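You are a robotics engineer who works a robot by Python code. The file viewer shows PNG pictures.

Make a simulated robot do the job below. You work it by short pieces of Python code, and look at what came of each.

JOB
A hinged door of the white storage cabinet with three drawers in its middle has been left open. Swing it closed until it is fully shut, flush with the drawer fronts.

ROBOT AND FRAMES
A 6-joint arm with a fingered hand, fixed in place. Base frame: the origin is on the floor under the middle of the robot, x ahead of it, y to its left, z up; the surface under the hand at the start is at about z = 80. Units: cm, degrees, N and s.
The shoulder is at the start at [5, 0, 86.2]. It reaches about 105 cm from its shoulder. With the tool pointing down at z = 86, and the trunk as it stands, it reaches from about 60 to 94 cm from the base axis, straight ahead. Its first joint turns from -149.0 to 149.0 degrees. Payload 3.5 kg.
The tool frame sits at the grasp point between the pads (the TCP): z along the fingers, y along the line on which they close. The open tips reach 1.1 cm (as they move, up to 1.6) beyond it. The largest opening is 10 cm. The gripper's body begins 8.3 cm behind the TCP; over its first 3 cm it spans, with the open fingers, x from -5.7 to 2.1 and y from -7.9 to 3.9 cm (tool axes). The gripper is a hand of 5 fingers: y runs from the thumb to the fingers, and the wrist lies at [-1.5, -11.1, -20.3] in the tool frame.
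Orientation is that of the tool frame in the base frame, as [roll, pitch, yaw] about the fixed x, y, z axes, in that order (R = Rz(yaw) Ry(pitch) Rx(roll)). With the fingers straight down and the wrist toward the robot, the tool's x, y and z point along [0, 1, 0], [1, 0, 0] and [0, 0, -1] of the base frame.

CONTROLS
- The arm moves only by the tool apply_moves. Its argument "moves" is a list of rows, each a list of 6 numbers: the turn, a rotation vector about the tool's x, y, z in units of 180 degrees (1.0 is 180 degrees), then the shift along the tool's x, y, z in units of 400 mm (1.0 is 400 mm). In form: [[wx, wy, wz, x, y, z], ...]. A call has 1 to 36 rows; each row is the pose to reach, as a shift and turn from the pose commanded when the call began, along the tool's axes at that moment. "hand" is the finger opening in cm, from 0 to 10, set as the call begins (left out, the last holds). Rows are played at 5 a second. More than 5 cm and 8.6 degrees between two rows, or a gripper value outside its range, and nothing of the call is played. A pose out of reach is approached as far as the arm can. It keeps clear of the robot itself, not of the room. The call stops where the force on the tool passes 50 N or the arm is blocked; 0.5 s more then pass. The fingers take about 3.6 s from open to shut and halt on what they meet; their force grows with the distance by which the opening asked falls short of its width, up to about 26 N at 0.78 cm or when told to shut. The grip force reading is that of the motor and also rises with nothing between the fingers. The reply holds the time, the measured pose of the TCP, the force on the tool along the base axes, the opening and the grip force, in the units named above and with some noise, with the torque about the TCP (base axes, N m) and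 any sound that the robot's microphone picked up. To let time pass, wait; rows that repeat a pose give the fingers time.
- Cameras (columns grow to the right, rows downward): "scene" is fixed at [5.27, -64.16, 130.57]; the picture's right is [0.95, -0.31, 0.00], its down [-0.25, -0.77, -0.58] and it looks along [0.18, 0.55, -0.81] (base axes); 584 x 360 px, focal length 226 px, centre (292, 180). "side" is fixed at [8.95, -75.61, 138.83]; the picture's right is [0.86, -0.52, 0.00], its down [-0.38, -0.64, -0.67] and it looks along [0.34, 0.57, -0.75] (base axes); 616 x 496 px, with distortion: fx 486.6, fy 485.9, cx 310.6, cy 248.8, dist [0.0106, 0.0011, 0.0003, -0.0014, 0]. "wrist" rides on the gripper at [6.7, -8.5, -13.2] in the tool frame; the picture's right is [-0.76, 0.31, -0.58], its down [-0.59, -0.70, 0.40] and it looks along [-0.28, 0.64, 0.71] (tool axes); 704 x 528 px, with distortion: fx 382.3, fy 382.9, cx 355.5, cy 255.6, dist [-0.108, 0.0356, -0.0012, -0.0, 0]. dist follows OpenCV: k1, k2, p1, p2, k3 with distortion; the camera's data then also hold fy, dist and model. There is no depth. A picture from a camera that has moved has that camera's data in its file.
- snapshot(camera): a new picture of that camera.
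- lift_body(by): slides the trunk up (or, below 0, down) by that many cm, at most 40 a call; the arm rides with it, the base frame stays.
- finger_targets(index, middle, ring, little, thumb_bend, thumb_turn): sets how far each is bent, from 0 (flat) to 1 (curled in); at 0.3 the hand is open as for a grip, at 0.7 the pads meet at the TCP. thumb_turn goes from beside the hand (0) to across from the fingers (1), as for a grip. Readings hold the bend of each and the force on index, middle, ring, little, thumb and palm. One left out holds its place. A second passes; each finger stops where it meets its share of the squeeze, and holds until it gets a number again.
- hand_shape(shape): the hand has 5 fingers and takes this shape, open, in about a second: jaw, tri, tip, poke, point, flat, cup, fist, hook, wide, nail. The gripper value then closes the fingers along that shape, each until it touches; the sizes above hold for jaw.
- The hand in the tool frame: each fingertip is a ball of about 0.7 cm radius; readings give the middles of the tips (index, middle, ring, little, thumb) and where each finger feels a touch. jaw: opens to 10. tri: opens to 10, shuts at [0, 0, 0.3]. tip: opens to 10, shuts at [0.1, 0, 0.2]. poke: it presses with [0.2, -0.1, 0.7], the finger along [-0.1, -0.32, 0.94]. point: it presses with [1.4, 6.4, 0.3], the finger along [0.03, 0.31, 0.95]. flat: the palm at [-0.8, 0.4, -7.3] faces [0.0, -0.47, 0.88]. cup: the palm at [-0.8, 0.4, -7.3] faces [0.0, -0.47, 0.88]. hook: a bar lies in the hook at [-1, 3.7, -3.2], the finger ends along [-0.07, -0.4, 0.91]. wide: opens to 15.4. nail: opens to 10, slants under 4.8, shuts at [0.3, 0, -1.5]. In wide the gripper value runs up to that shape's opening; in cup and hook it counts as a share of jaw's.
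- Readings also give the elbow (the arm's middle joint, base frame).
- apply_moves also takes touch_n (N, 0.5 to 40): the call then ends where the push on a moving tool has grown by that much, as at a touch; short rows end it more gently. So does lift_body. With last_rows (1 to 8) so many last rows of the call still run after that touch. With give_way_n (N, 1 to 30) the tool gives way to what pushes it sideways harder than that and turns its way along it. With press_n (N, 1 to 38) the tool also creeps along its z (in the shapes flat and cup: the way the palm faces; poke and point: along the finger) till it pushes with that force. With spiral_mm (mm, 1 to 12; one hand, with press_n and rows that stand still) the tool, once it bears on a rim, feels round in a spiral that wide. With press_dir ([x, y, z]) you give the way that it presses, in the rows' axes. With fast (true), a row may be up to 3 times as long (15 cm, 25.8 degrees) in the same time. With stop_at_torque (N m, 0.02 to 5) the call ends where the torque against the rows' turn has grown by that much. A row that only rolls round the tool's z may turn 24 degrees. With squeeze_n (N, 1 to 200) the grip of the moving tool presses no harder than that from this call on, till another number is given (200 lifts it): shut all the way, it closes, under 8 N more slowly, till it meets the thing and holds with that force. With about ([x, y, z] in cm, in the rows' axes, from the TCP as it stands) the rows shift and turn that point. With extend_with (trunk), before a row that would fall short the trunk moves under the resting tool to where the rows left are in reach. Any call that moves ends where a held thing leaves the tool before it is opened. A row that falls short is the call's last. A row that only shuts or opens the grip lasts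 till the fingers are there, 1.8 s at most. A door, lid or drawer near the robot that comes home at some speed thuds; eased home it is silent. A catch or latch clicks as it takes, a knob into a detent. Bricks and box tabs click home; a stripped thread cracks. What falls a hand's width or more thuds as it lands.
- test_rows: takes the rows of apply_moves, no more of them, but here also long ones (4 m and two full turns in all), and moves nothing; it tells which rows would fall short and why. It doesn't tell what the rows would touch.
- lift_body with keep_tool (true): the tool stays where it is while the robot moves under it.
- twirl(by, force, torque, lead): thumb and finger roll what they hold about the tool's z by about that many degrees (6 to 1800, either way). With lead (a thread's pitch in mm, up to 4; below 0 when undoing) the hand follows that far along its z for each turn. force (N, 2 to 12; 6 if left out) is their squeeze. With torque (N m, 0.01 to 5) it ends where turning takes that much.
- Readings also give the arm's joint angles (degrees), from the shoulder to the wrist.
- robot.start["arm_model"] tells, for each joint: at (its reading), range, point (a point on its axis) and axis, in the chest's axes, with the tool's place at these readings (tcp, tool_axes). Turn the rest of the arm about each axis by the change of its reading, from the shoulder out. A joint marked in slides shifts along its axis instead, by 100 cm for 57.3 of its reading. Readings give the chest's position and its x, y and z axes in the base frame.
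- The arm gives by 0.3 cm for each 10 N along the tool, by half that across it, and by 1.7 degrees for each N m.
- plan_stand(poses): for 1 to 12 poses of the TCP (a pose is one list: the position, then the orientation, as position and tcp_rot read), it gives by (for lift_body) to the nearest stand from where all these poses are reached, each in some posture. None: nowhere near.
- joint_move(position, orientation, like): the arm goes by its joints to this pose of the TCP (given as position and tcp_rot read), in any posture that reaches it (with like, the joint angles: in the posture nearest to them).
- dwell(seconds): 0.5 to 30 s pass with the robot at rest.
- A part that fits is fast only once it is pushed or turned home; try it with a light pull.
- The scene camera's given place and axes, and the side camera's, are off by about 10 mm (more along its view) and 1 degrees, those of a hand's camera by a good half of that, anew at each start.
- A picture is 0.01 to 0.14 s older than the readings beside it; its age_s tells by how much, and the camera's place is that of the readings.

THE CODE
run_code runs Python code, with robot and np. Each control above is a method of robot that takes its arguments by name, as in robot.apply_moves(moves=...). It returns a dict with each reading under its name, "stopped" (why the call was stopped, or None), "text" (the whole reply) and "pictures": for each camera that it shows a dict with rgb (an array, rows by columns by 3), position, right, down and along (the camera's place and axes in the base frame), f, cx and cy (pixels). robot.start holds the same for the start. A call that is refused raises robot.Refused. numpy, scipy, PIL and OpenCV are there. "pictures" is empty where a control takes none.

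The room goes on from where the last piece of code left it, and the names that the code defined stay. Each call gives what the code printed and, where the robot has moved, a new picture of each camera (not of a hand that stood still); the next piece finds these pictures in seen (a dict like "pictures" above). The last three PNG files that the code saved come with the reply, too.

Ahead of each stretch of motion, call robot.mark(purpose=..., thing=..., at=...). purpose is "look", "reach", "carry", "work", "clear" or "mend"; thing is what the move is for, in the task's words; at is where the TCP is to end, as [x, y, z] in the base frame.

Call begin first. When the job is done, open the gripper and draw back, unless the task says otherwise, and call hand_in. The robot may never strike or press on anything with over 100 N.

Request:
begin()

```text
The code runs in /workdir/runs/start0.
time: 0.0
position: [74.29, 1.12, 87.85]
tcp_rot: [-179.9, 0.0, 90.0]
ft_force: [0.1, 0.0, 0.2]
torque: [-0.02, -0.01, 0.02]
width: 10.0
finger_force: 0.0
shape: jaw
bend: [0.3, 0.3, 0.3, 0.3, 0.3, 0.98]
finger forces: [0.0, 0.0, 0.0, 0.0, 0.0, 0.0]
fingertips: [[0.68, 5.46, 0.01], [-1.08, 5.73, 0.41], [-2.77, 5.73, -0.03], [-4.25, 5.25, -2.16], [0.09, -5.83, 0.3]]
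joint angles: [0.4, 110.8, 0.0, 8.2, 0.2, -73.8, -0.4]
elbow: [54.16, -0.2, 104.45]
trunk travel left (down, up): [-35.7, 35.3]
chest position: [0.06, 0.02, 86.33]
chest axes: [[1.0, 0.0, -0.0008], [0.0, 1.0, -0.0006], [0.0008, 0.0006, 1.0]]
at 0 s; pictures: scene, wrist, side
```

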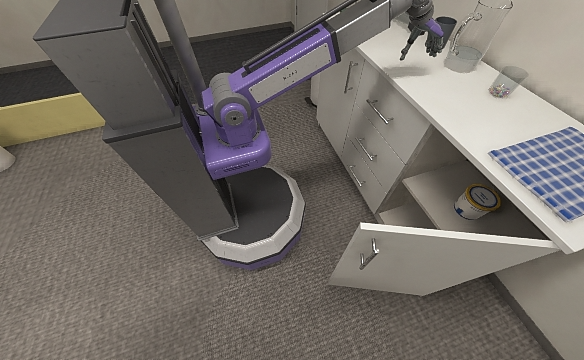

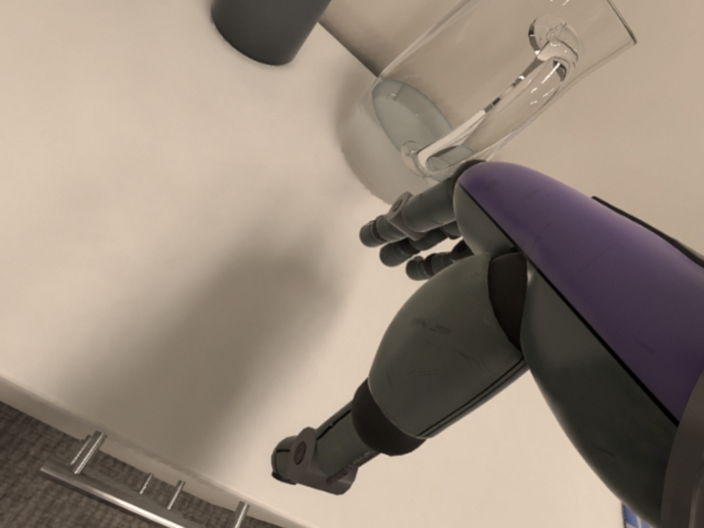

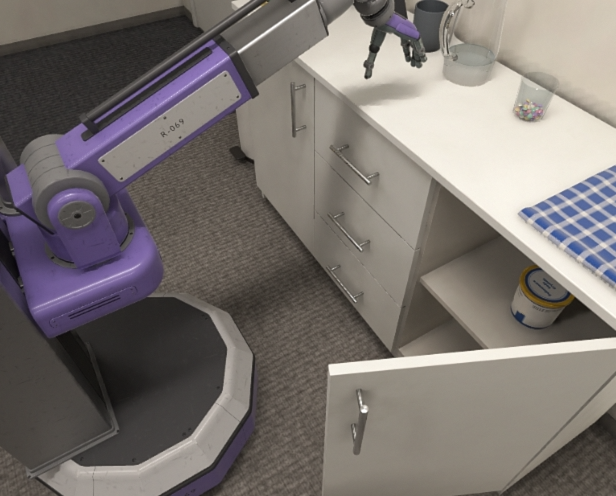

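```python
import numpy as np, cv2, json
from PIL import Image
S=robot.start
print(S.keys())
print(S['arm_model'])
P=S['pictures']
for k,v in P.items():
    print(k,{a:b for a,b in v.items() if a!='rgb'})
    Image.fromarray(v['rgb']).resize((v['rgb'].shape[1]*3,v['rgb'].shape[0]*3),Image.LANCZOS).save(k+'0.png')
```

```text
dict_keys(['stopped', 'text', 'time', 'position', 'tcp_rot', 'ft_force', 'torque', 'width', 'finger_force', 'shape', 'bend', 'finger forces', 'fingertips', 'joint angles', 'elbow', 'trunk travel left (down, up)', 'chest position', 'chest axes', 'pictures', 'arm_model'])
{'at': [0.39, 110.82, 0.0, 8.15, 0.24, -73.82, -0.38], 'range': [[-147.0, 147.0], [38.0, 138.0], [0.0, 0.0], [0.0, 19.0], [-164.0, 164.0], [-115.0, 115.0], [-172.0, 172.0]], 'point': [[4.94, -0.05, -12.96], [4.93, -0.06, 0.04], [38.57, -0.29, 12.86], [53.73, -0.4, 18.64], [53.73, -0.4, 18.64], [63.08, -0.47, 22.2], [66.99, -0.46, 17.01]], 'axis': [[0.0008, 0.0006, -1.0], [-0.0068, -1.0, -0.0007], [0.0, 0.0, 0.0], [0.9344, -0.0066, 0.3561], [0.9344, -0.0066, 0.3561], [-0.0053, -1.0, -0.0046], [0.6024, 0.0005, -0.7982]], 'slides': [False, False, False, True, False, False, False], 'tcp': [74.21, 1.05, 1.91], 'tool_axes': [[-0.0001, 1.0, 0.0006], [1.0, 0.0, 0.0008], [0.0008, 0.0006, -1.0]]}
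scene {'position': array([  5.27, -64.16, 130.57]), 'right': array([ 0.9501, -0.312 ,  0.    ]), 'down': array([-0.2534, -0.7716, -0.5835]), 'along': array([ 0.182 ,  0.5543, -0.8121]), 'f': 225.9, 'cx': 292.0, 'cy': 180.0, 'age_s': 0.128}
wrist {'position': array([ 65.92,   7.78, 101.11]), 'right': array([ 0.3059, -0.7562,  0.5783]), 'down': array([-0.7037, -0.5888, -0.3976]), 'along': array([ 0.6413, -0.2852, -0.7123]), 'f': 382.3, 'cx': 355.5, 'cy': 255.6, 'fy': 382.9, 'dist': array([-0.108 ,  0.0356, -0.0012, -0.    ,  0.    ]), 'model': 'radial', 'age_s': 0.027}
side {'position': array([  8.95, -75.61, 138.83]), 'right': array([ 0.8571, -0.5151,  0.    ]), 'down': array([-0.3839, -0.6388, -0.6668]), 'along': array([ 0.3434,  0.5715, -0.7452]), 'f': 486.6, 'cx': 310.6, 'cy': 248.8, 'fy': 485.9, 'dist': array([ 0.0106,  0.0011,  0.0003, -0.0014,  0.    ]), 'model': 'radial', 'age_s': 0.075}
at 0 s; pictures: scene0.png, side0.png
```

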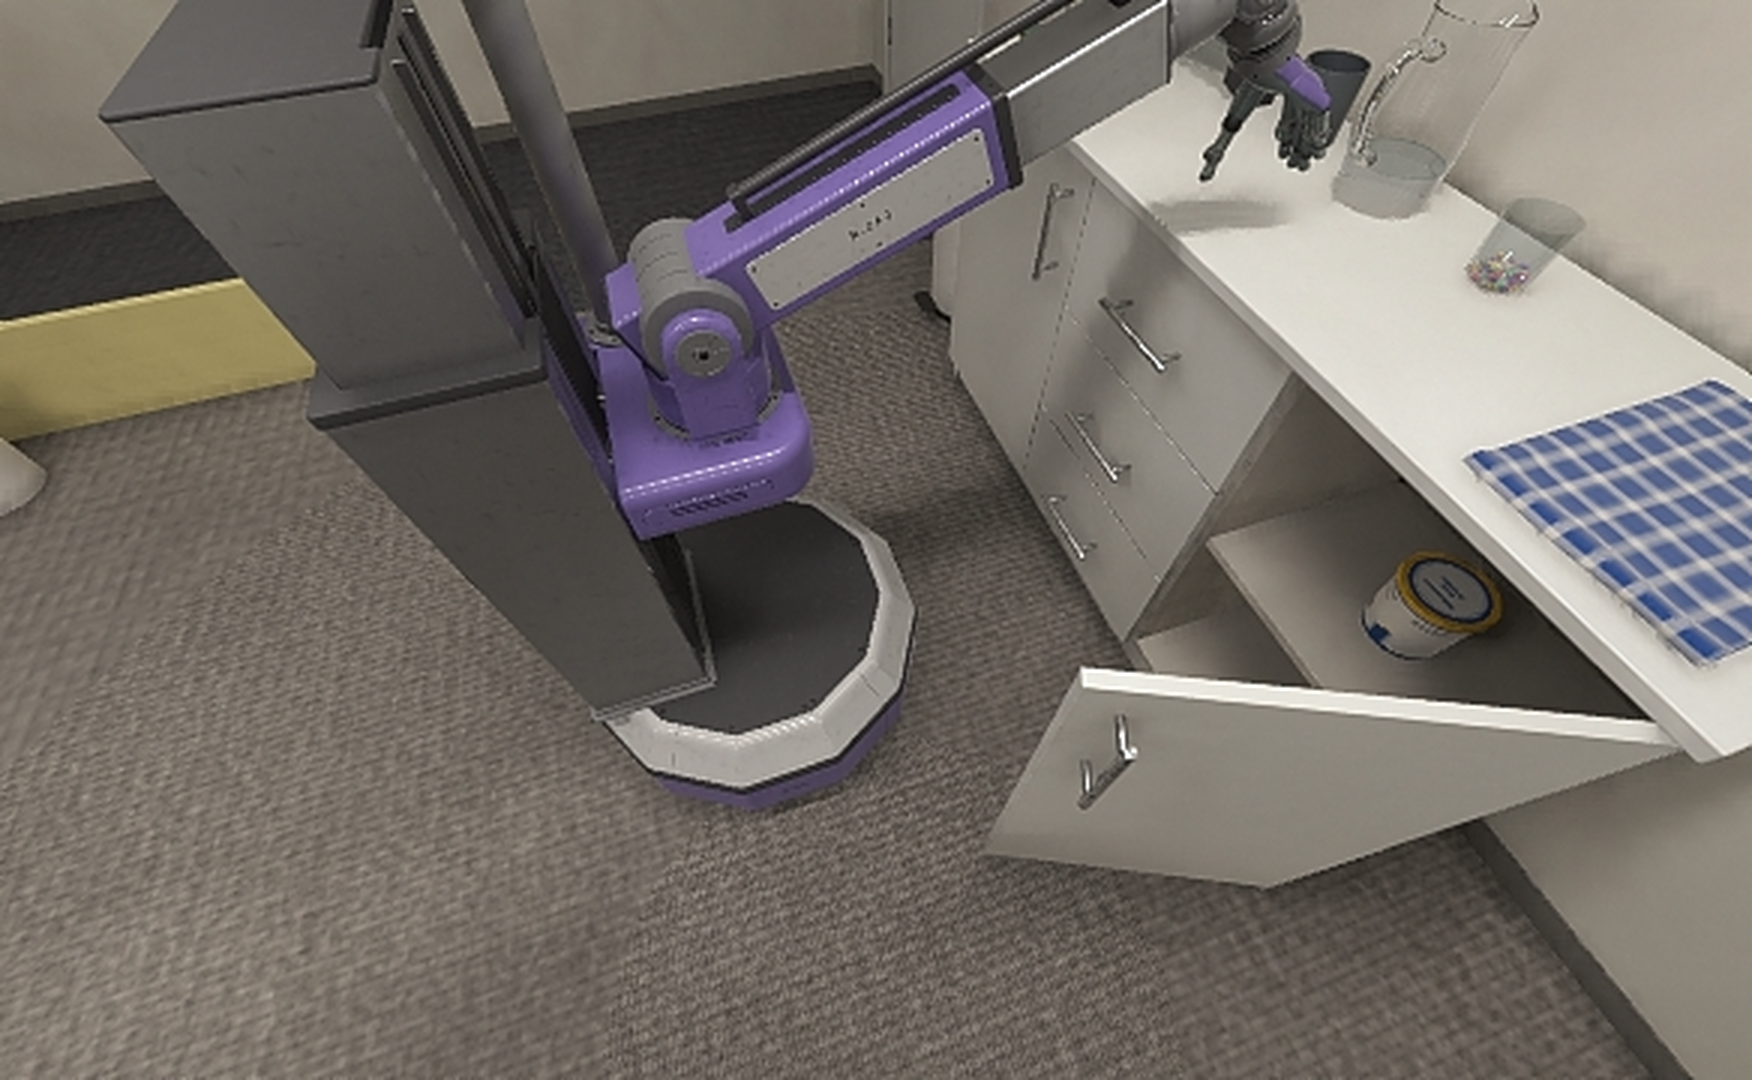

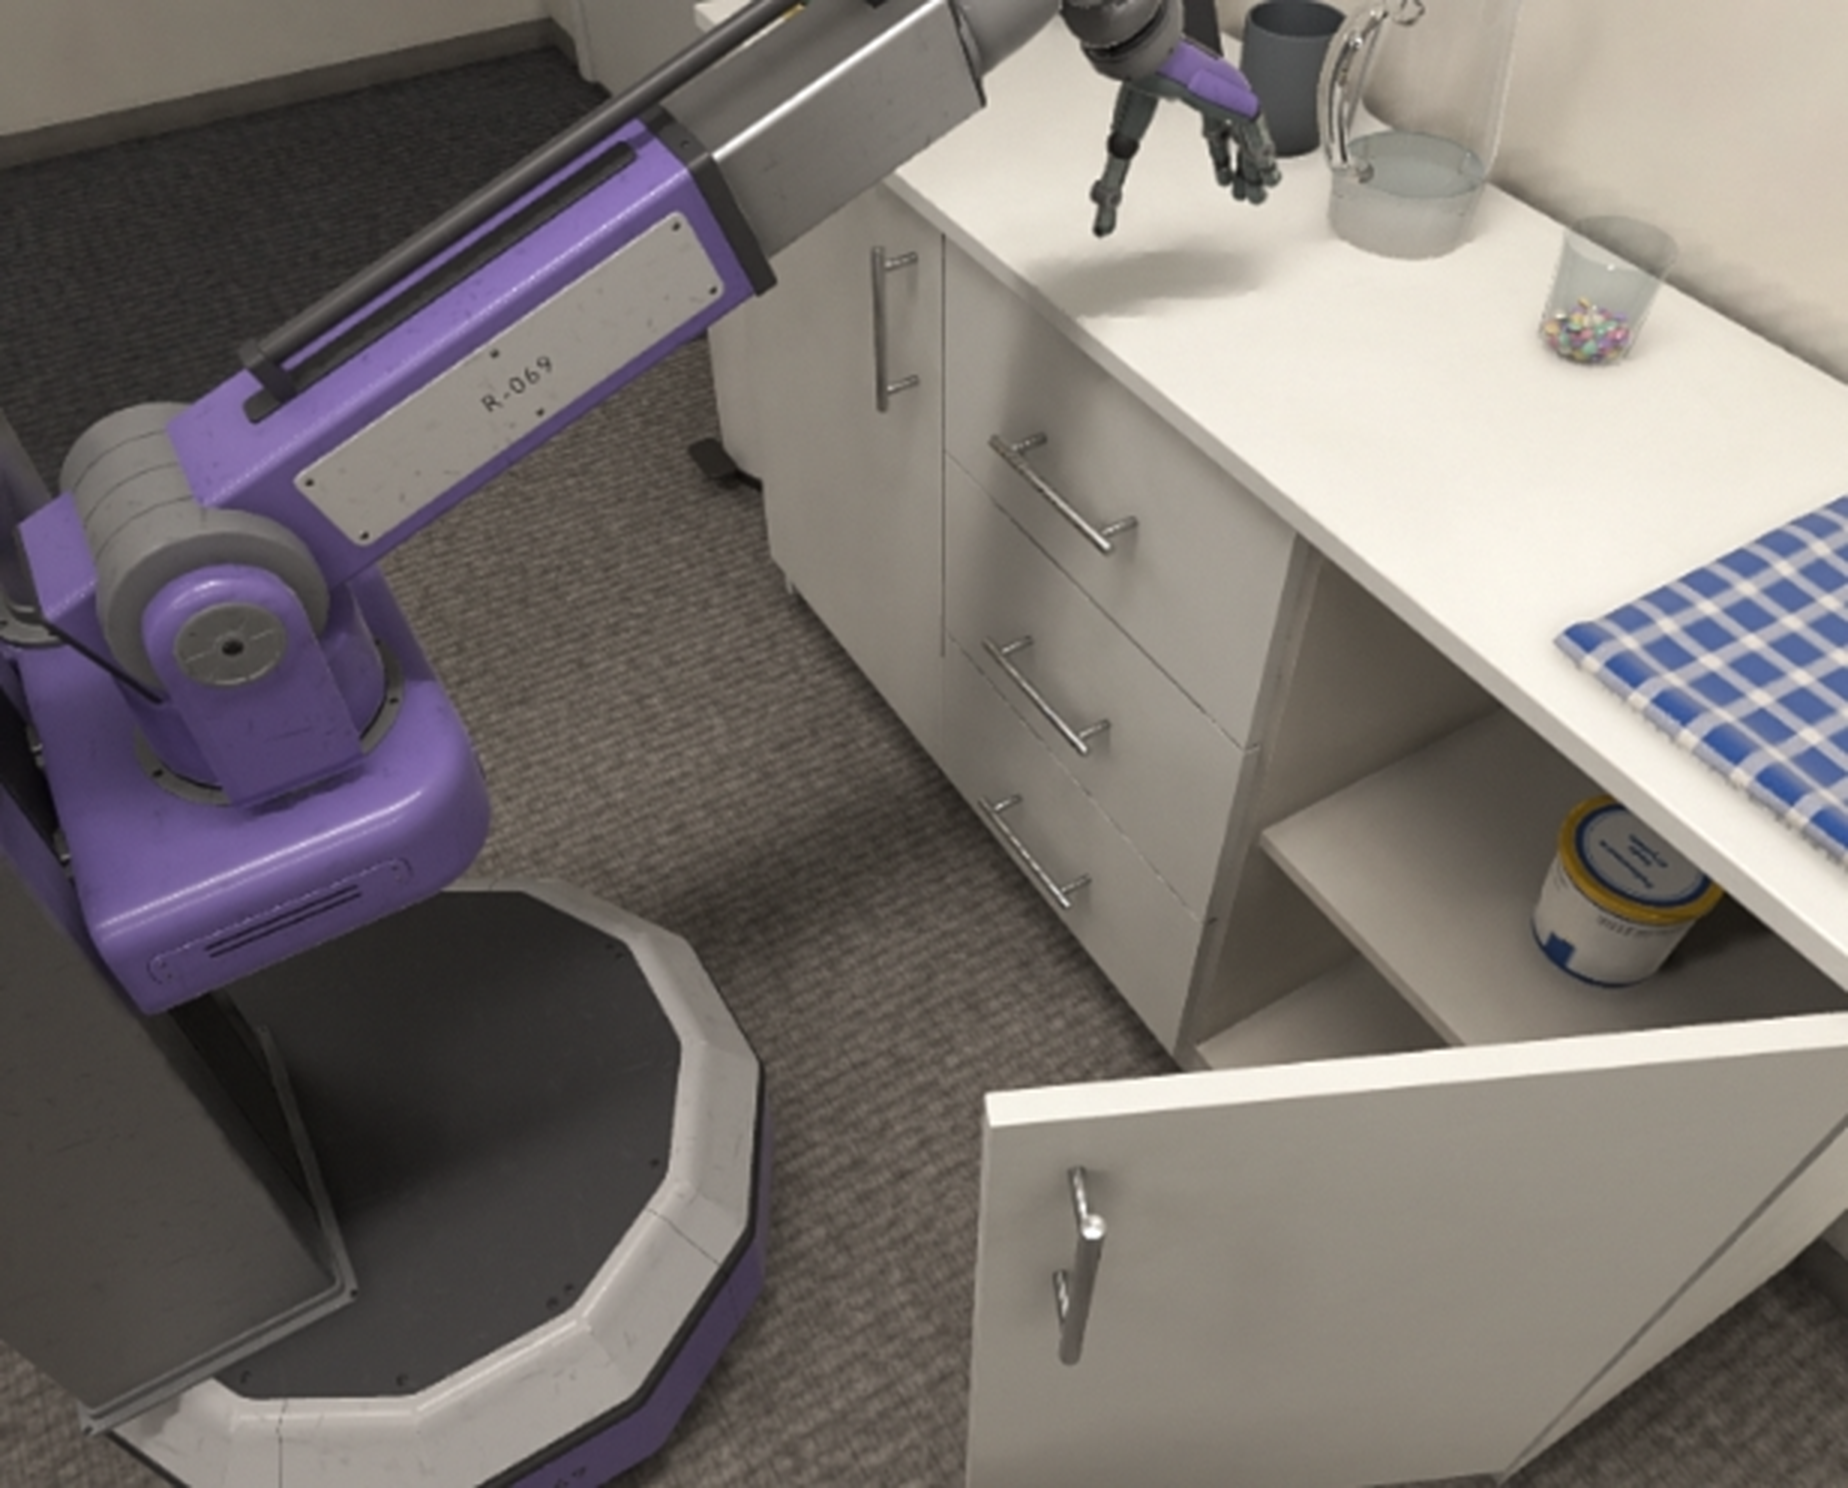

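```python
def ray(c,u,v):
    if 'dist' in c:
        K=np.array([[c['f'],0,c['cx']],[0,c.get('fy',c['f']),c['cy']],[0,0,1]])
        x,y=cv2.undistortPoints(np.array([[[u,v]]],float),K,np.array(c['dist']))[0,0]
    else:
        x,y=(u-c['cx'])/c['f'],(v-c['cy'])/c['f']
    d=np.array(c['along'])+x*np.array(c['right'])+y*np.array(c['down'])
    return np.array(c['position']),d/np.linalg.norm(d)
def onz(c,u,v,z):
    o,d=ray(c,u,v); return o+d*(z-o[2])/d[2]
def tri(*rs):
    A=np.zeros((3,3));b=np.zeros(3)
    for o,d in rs:
        M=np.eye(3)-np.outer(d,d);A+=M;b+=M@o
    p=np.linalg.solve(A,b)
    return p,[round(float(np.linalg.norm(np.cross(p-o,d))),2) for o,d in rs]
def proj(c,p):
    q=np.array(p,float)-c['position']; X=np.array([q@c['right'],q@c['down'],q@c['along']])
    K=np.array([[c['f'],0,c['cx']],[0,c.get('fy',c['f']),c['cy']],[0,0,1]])
    return cv2.projectPoints(X[None],np.zeros(3),np.zeros(3),K,np.array(c.get('dist',np.zeros(5)),float))[0][0,0]
np.set_printoptions(precision=2,suppress=True,linewidth=160)
sc,sd=P['scene'],P['side']
def u3(p): return (p[0]-1)/3,(p[1]-1)/3
pts={'door top outer free':((1083,685),(988,1127)),'door top inner free':((1083,669),(986,1094)),
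'handle top':((1131,752),(1092,1226)),'handle bot':((1085,805),(1070,1358)),
'drawer1/2 right':((1217,492),(1243,749)),'drawer bottom right':((1126,640),(1177,1062)),
'shelf corner':((1209,541),(1263,832)),'towel corner':((1466,460),(1557,638)),
'h1 right':((1162,367),(1107,547)),'h1 left':((1103,301),(995,440)),'thumb':((1207,174),(1102,228)),
'door bottom hinge':((1268,886),(1500,1474)),'d1/2 left':((1066,313),(945,452))}
for k,(a,b) in pts.items():
    p,e=tri(ray(sc,*u3(a)),ray(sd,*u3(b)));print(k,p,e)
print('counter edge z80')
for a in [(1076,138),(1400,448),(1718,755)]: print(onz(sc,*u3(a),80))
for a in [(893,172),(1310,520),(1848,962)]: print(onz(sd,*u3(a),80))
for z in (76,77,78):
  print(z,[onz(sc,*u3(a),z) for a in [(1083,685),(1083,669),(1677,745),(1650,722)]],[onz(sd,*u3(a),z) for a in [(988,1127),(986,1094),(1848,1047),(1848,1014)]])
wr=P['wrist']
print([onz(wr,*a,80) for a in [(0,377),(150,451),(310,527)]])
```

```text
door top outer free [ 28.7  -48.01  75.89] [1.28, 1.28]
door top inner free [ 29.46 -46.62  75.95] [1.18, 1.18]
handle top [ 31.29 -53.51  72.26] [1.18, 1.18]
handle bot [ 31.47 -53.66  55.11] [1.32, 1.32]
drawer1/2 right [ 63.08 -26.77  63.42] [1.9, 1.9]
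drawer bottom right [ 60.63 -29.4   27.69] [2.66, 2.66]
shelf corner [ 68.78 -25.96  49.4 ] [1.8, 1.8]
towel corner [ 67.75 -42.72  84.72] [1.61, 1.61]
h1 right [ 58.09 -15.03  75.42] [1.91, 1.91]
h1 left [56.7  -2.78 76.87] [1.85, 1.85]
thumb [59.11 -9.59 95.57] [1.87, 1.87]
door bottom hinge [ 65.78 -67.71  16.05] [2.14, 2.14]
d1/2 left [61.13 10.71 65.2 ] [1.51, 1.51]
counter edge z80
[71.77 36.03 80.  ]
[ 70.9  -35.19  80.  ]
[ 70.29 -68.04  80.  ]
[66.47 26.5  80.  ]
[ 66.28 -26.25  80.  ]
[ 66.41 -64.76  80.  ]
76 [array([ 29.58, -46.93,  76.  ]), array([ 30.29, -45.6 ,  76.  ]), array([ 73.07, -66.72,  76.  ]), array([ 72.81, -64.59,  76.  ])] [array([ 27.82, -49.23,  76.  ]), array([ 28.66, -47.73,  76.  ]), array([ 66.02, -67.17,  76.  ]), array([ 67.65, -65.98,  76.  ])]
77 [array([ 29.13, -47.25,  77.  ]), array([ 29.84, -45.94,  77.  ]), array([ 71.83, -66.67,  77.  ]), array([ 71.57, -64.58,  77.  ])] [array([ 27.52, -49.65,  77.  ]), array([ 28.35, -48.18,  77.  ]), array([ 65.12, -67.3 ,  77.  ]), array([ 66.71, -66.13,  77.  ])]
78 [array([ 28.69, -47.56,  78.  ]), array([ 29.38, -46.28,  78.  ]), array([ 70.59, -66.62,  78.  ]), array([ 70.34, -64.58,  78.  ])] [array([ 27.22, -50.07,  78.  ]), array([ 28.03, -48.62,  78.  ]), array([ 64.21, -67.44,  78.  ]), array([ 65.78, -66.29,  78.  ])]
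[array([67.25, 11.82, 80.  ]), array([67.39,  4.86, 80.  ]), array([67.4 , -4.52, 80.  ])]
at 0 s; pictures: none, as the robot has not moved
```

```python
def avg(cam,n=5):
    ims=[robot.snapshot(camera=cam)['pictures'][cam] for i in range(n)]
    c=dict(ims[0]); c['rgb']=np.mean([i['rgb'] for i in ims],0).round().astype(np.uint8); return c
A={k:avg(k) for k in ('scene','side','wrist')}
def crop(im,x0,y0,x1,y1,s,name,marks=[],step=10,gain=1.0):
    c=cv2.resize(np.clip(im[y0:y1,x0:x1]*gain,0,255).astype(np.uint8),None,fx=s,fy=s,interpolation=cv2.INTER_CUBIC)
    for x in range((x0+step-1)//step*step,x1,step):
        X=int((x-x0+.5)*s); cv2.line(c,(X,0),(X,8),(255,0,0),1); cv2.putText(c,str(x),(X-12,20),0,.4,(255,0,0),1)
        for y in range((y0+step-1)//step*step,y1,step):
            cv2.circle(c,(X,int((y-y0+.5)*s)),1,(255,0,0),-1)
    for y in range((y0+step-1)//step*step,y1,step):
        Y=int((y-y0+.5)*s); cv2.putText(c,str(y),(0,Y+4),0,.4,(255,0,0),1)
    for m in marks:
        cv2.circle(c,(int((m[0]-x0+.5)*s),int((m[1]-y0+.5)*s)),4,(0,255,0),1)
    Image.fromarray(c).save(name)
from scipy.spatial.transform import Rotation as Rot
def RM(r): return Rot.from_euler('xyz',r,degrees=True).as_matrix()
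tips=np.array(S['position'])+np.array(S['fingertips'])@RM(S['tcp_rot']).T
print(tips)
for c in (sc,sd,wr): print([proj(c,t) for t in tips])
crop(A['scene']['rgb'],330,0,490,130,8,'a.png',[proj(sc,t) for t in tips])
crop(A['side']['rgb'],280,0,510,200,6,'b.png',[proj(sd,t) for t in tips])
crop(A['wrist']['rgb'],0,0,704,528,2,'c.png',[proj(wr,t) for t in tips],step=50)
```

```text
[[79.75  1.8  87.83]
 [80.02  0.04 87.43]
 [80.02 -1.65 87.87]
 [79.54 -3.13 90.  ]
 [68.46  1.21 87.56]]
[array([425.65,  60.61]), array([428.76,  63.85]), array([432.33,  64.89]), array([436.97,  61.16]), array([400.33,  66.98])]
[array([405.62,  54.2 ]), array([411.4,  59. ]), array([416.7 ,  60.31]), array([421.1 ,  54.09]), array([364.82,  69.84])]
[array([375.97, 237.81]), array([396.51, 256.96]), array([423.67, 271.71]), array([470.26, 279.6 ]), array([296.84, 465.33])]
at 0 s; pictures: a.png, b.png, c.png
```

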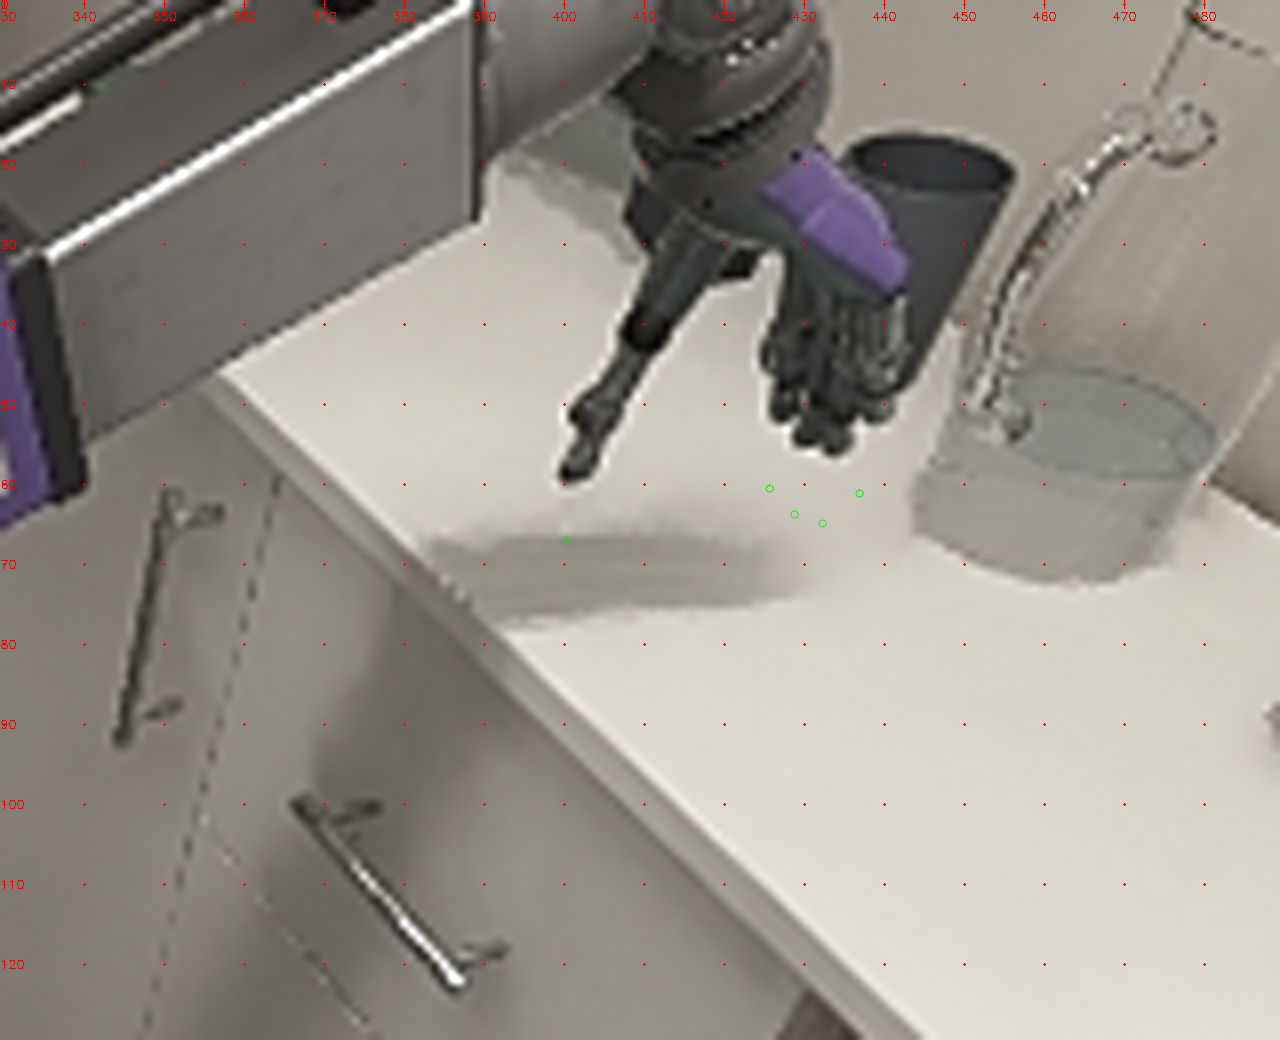

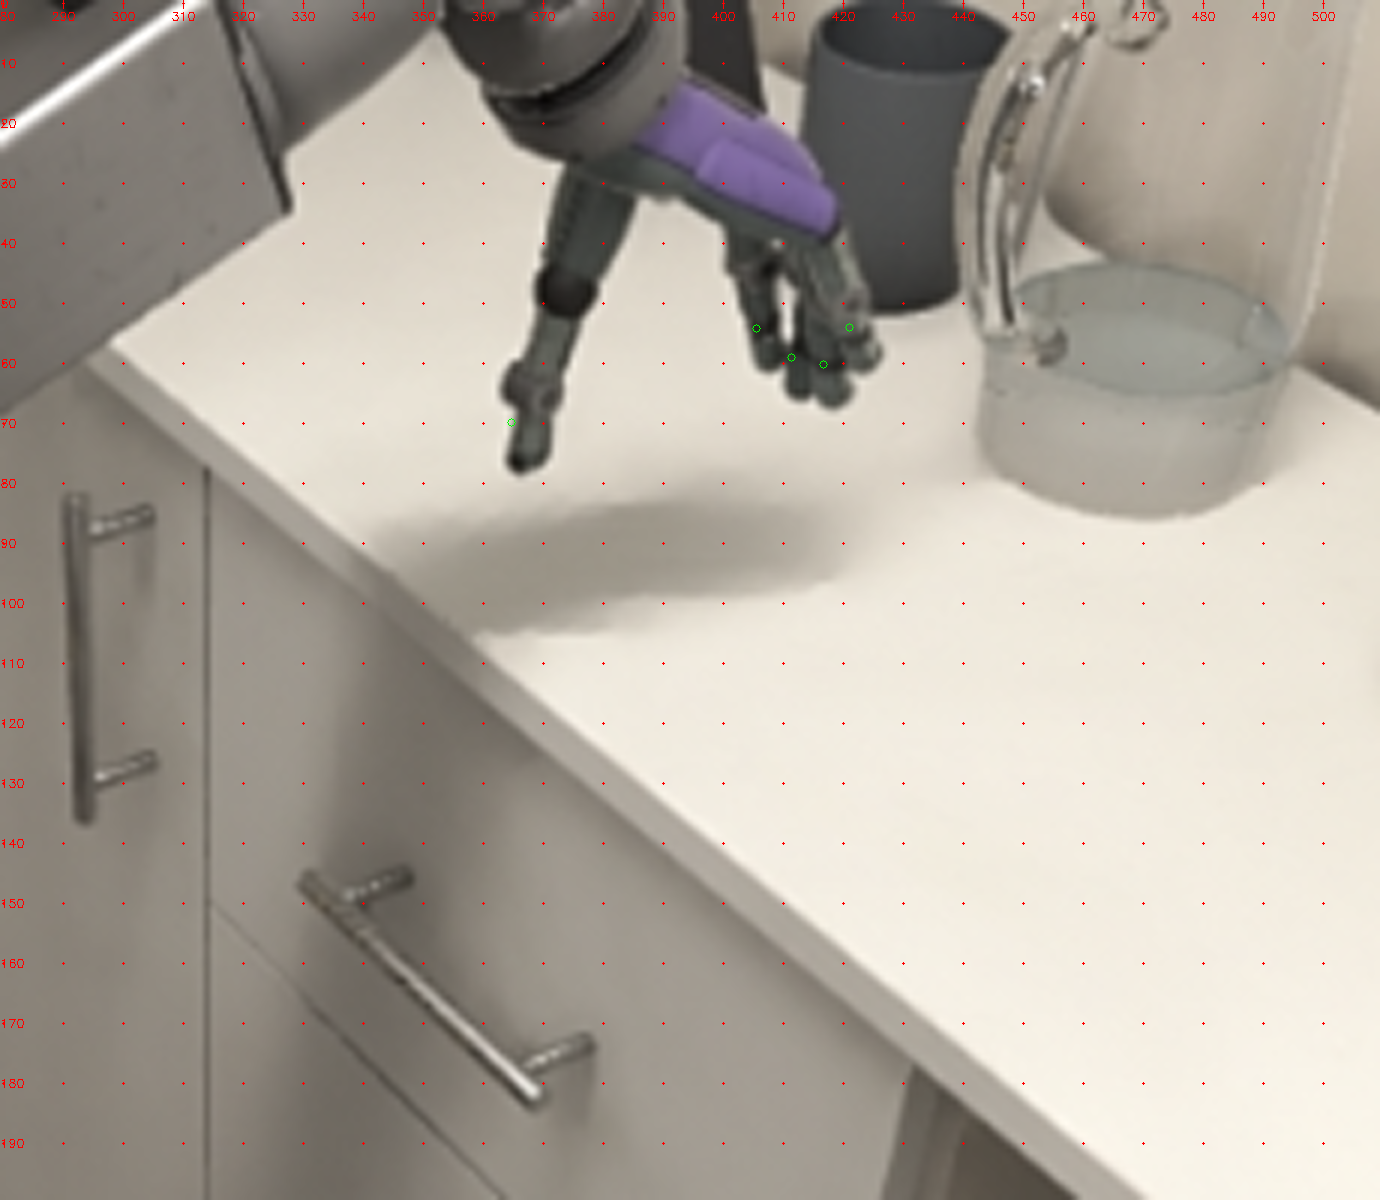

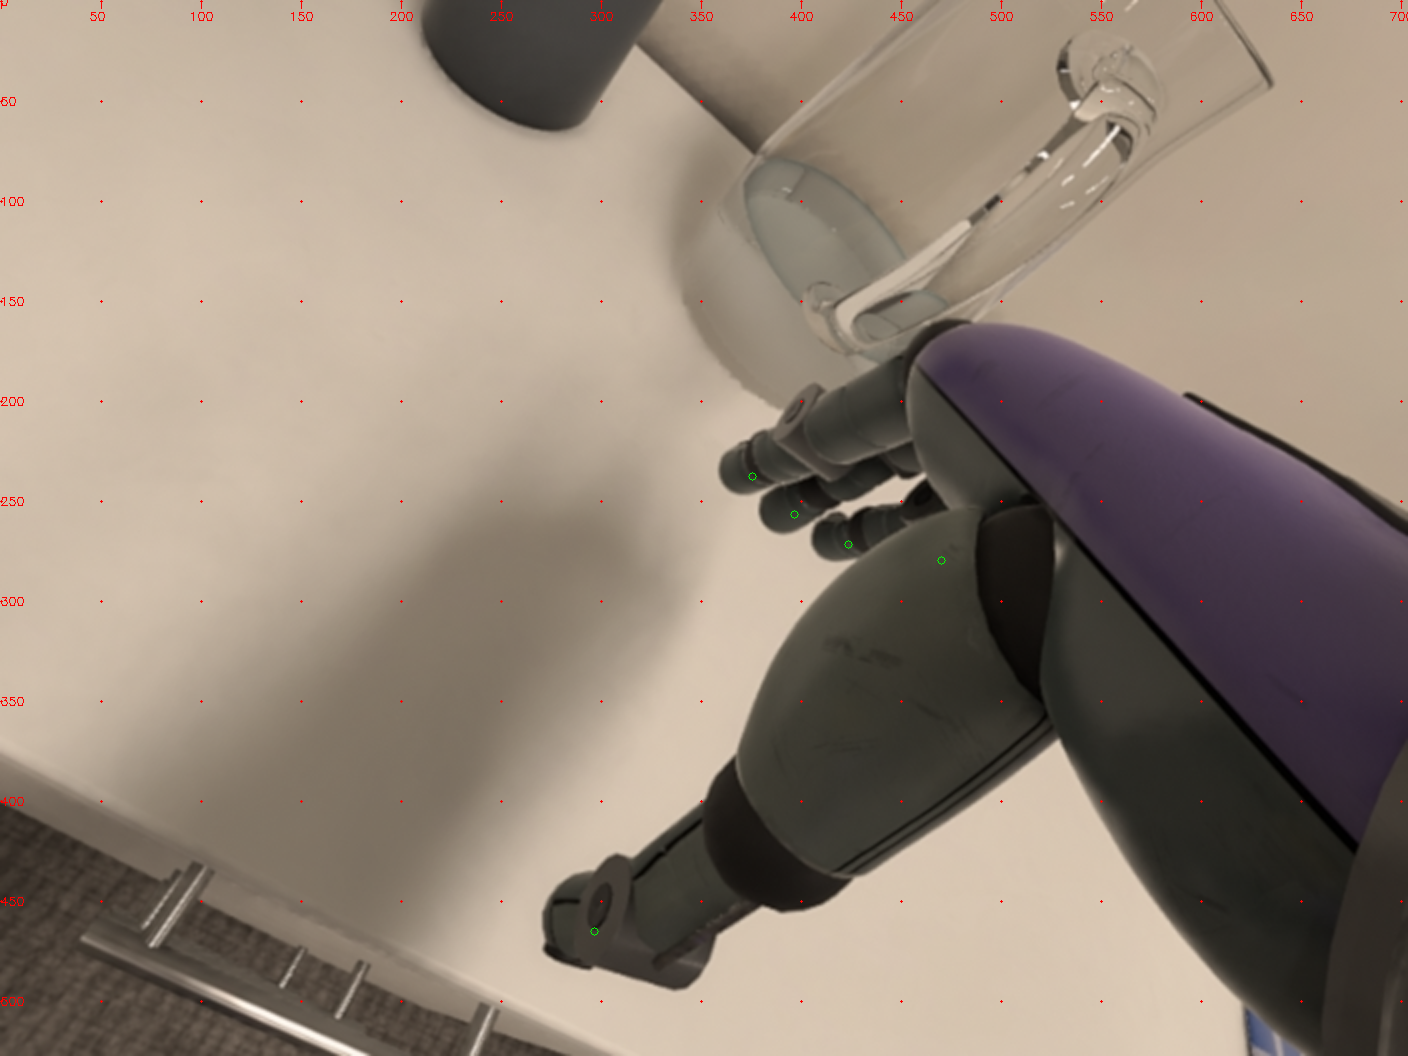

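```python
crop(A['scene']['rgb'],310,100,470,300,7,'a.png')
crop(A['scene']['rgb'],440,130,584,300,8,'b.png')
crop(A['side']['rgb'],300,190,540,496,5,'c.png')
```

```text
at 0 s; pictures: a.png, b.png, c.png
```

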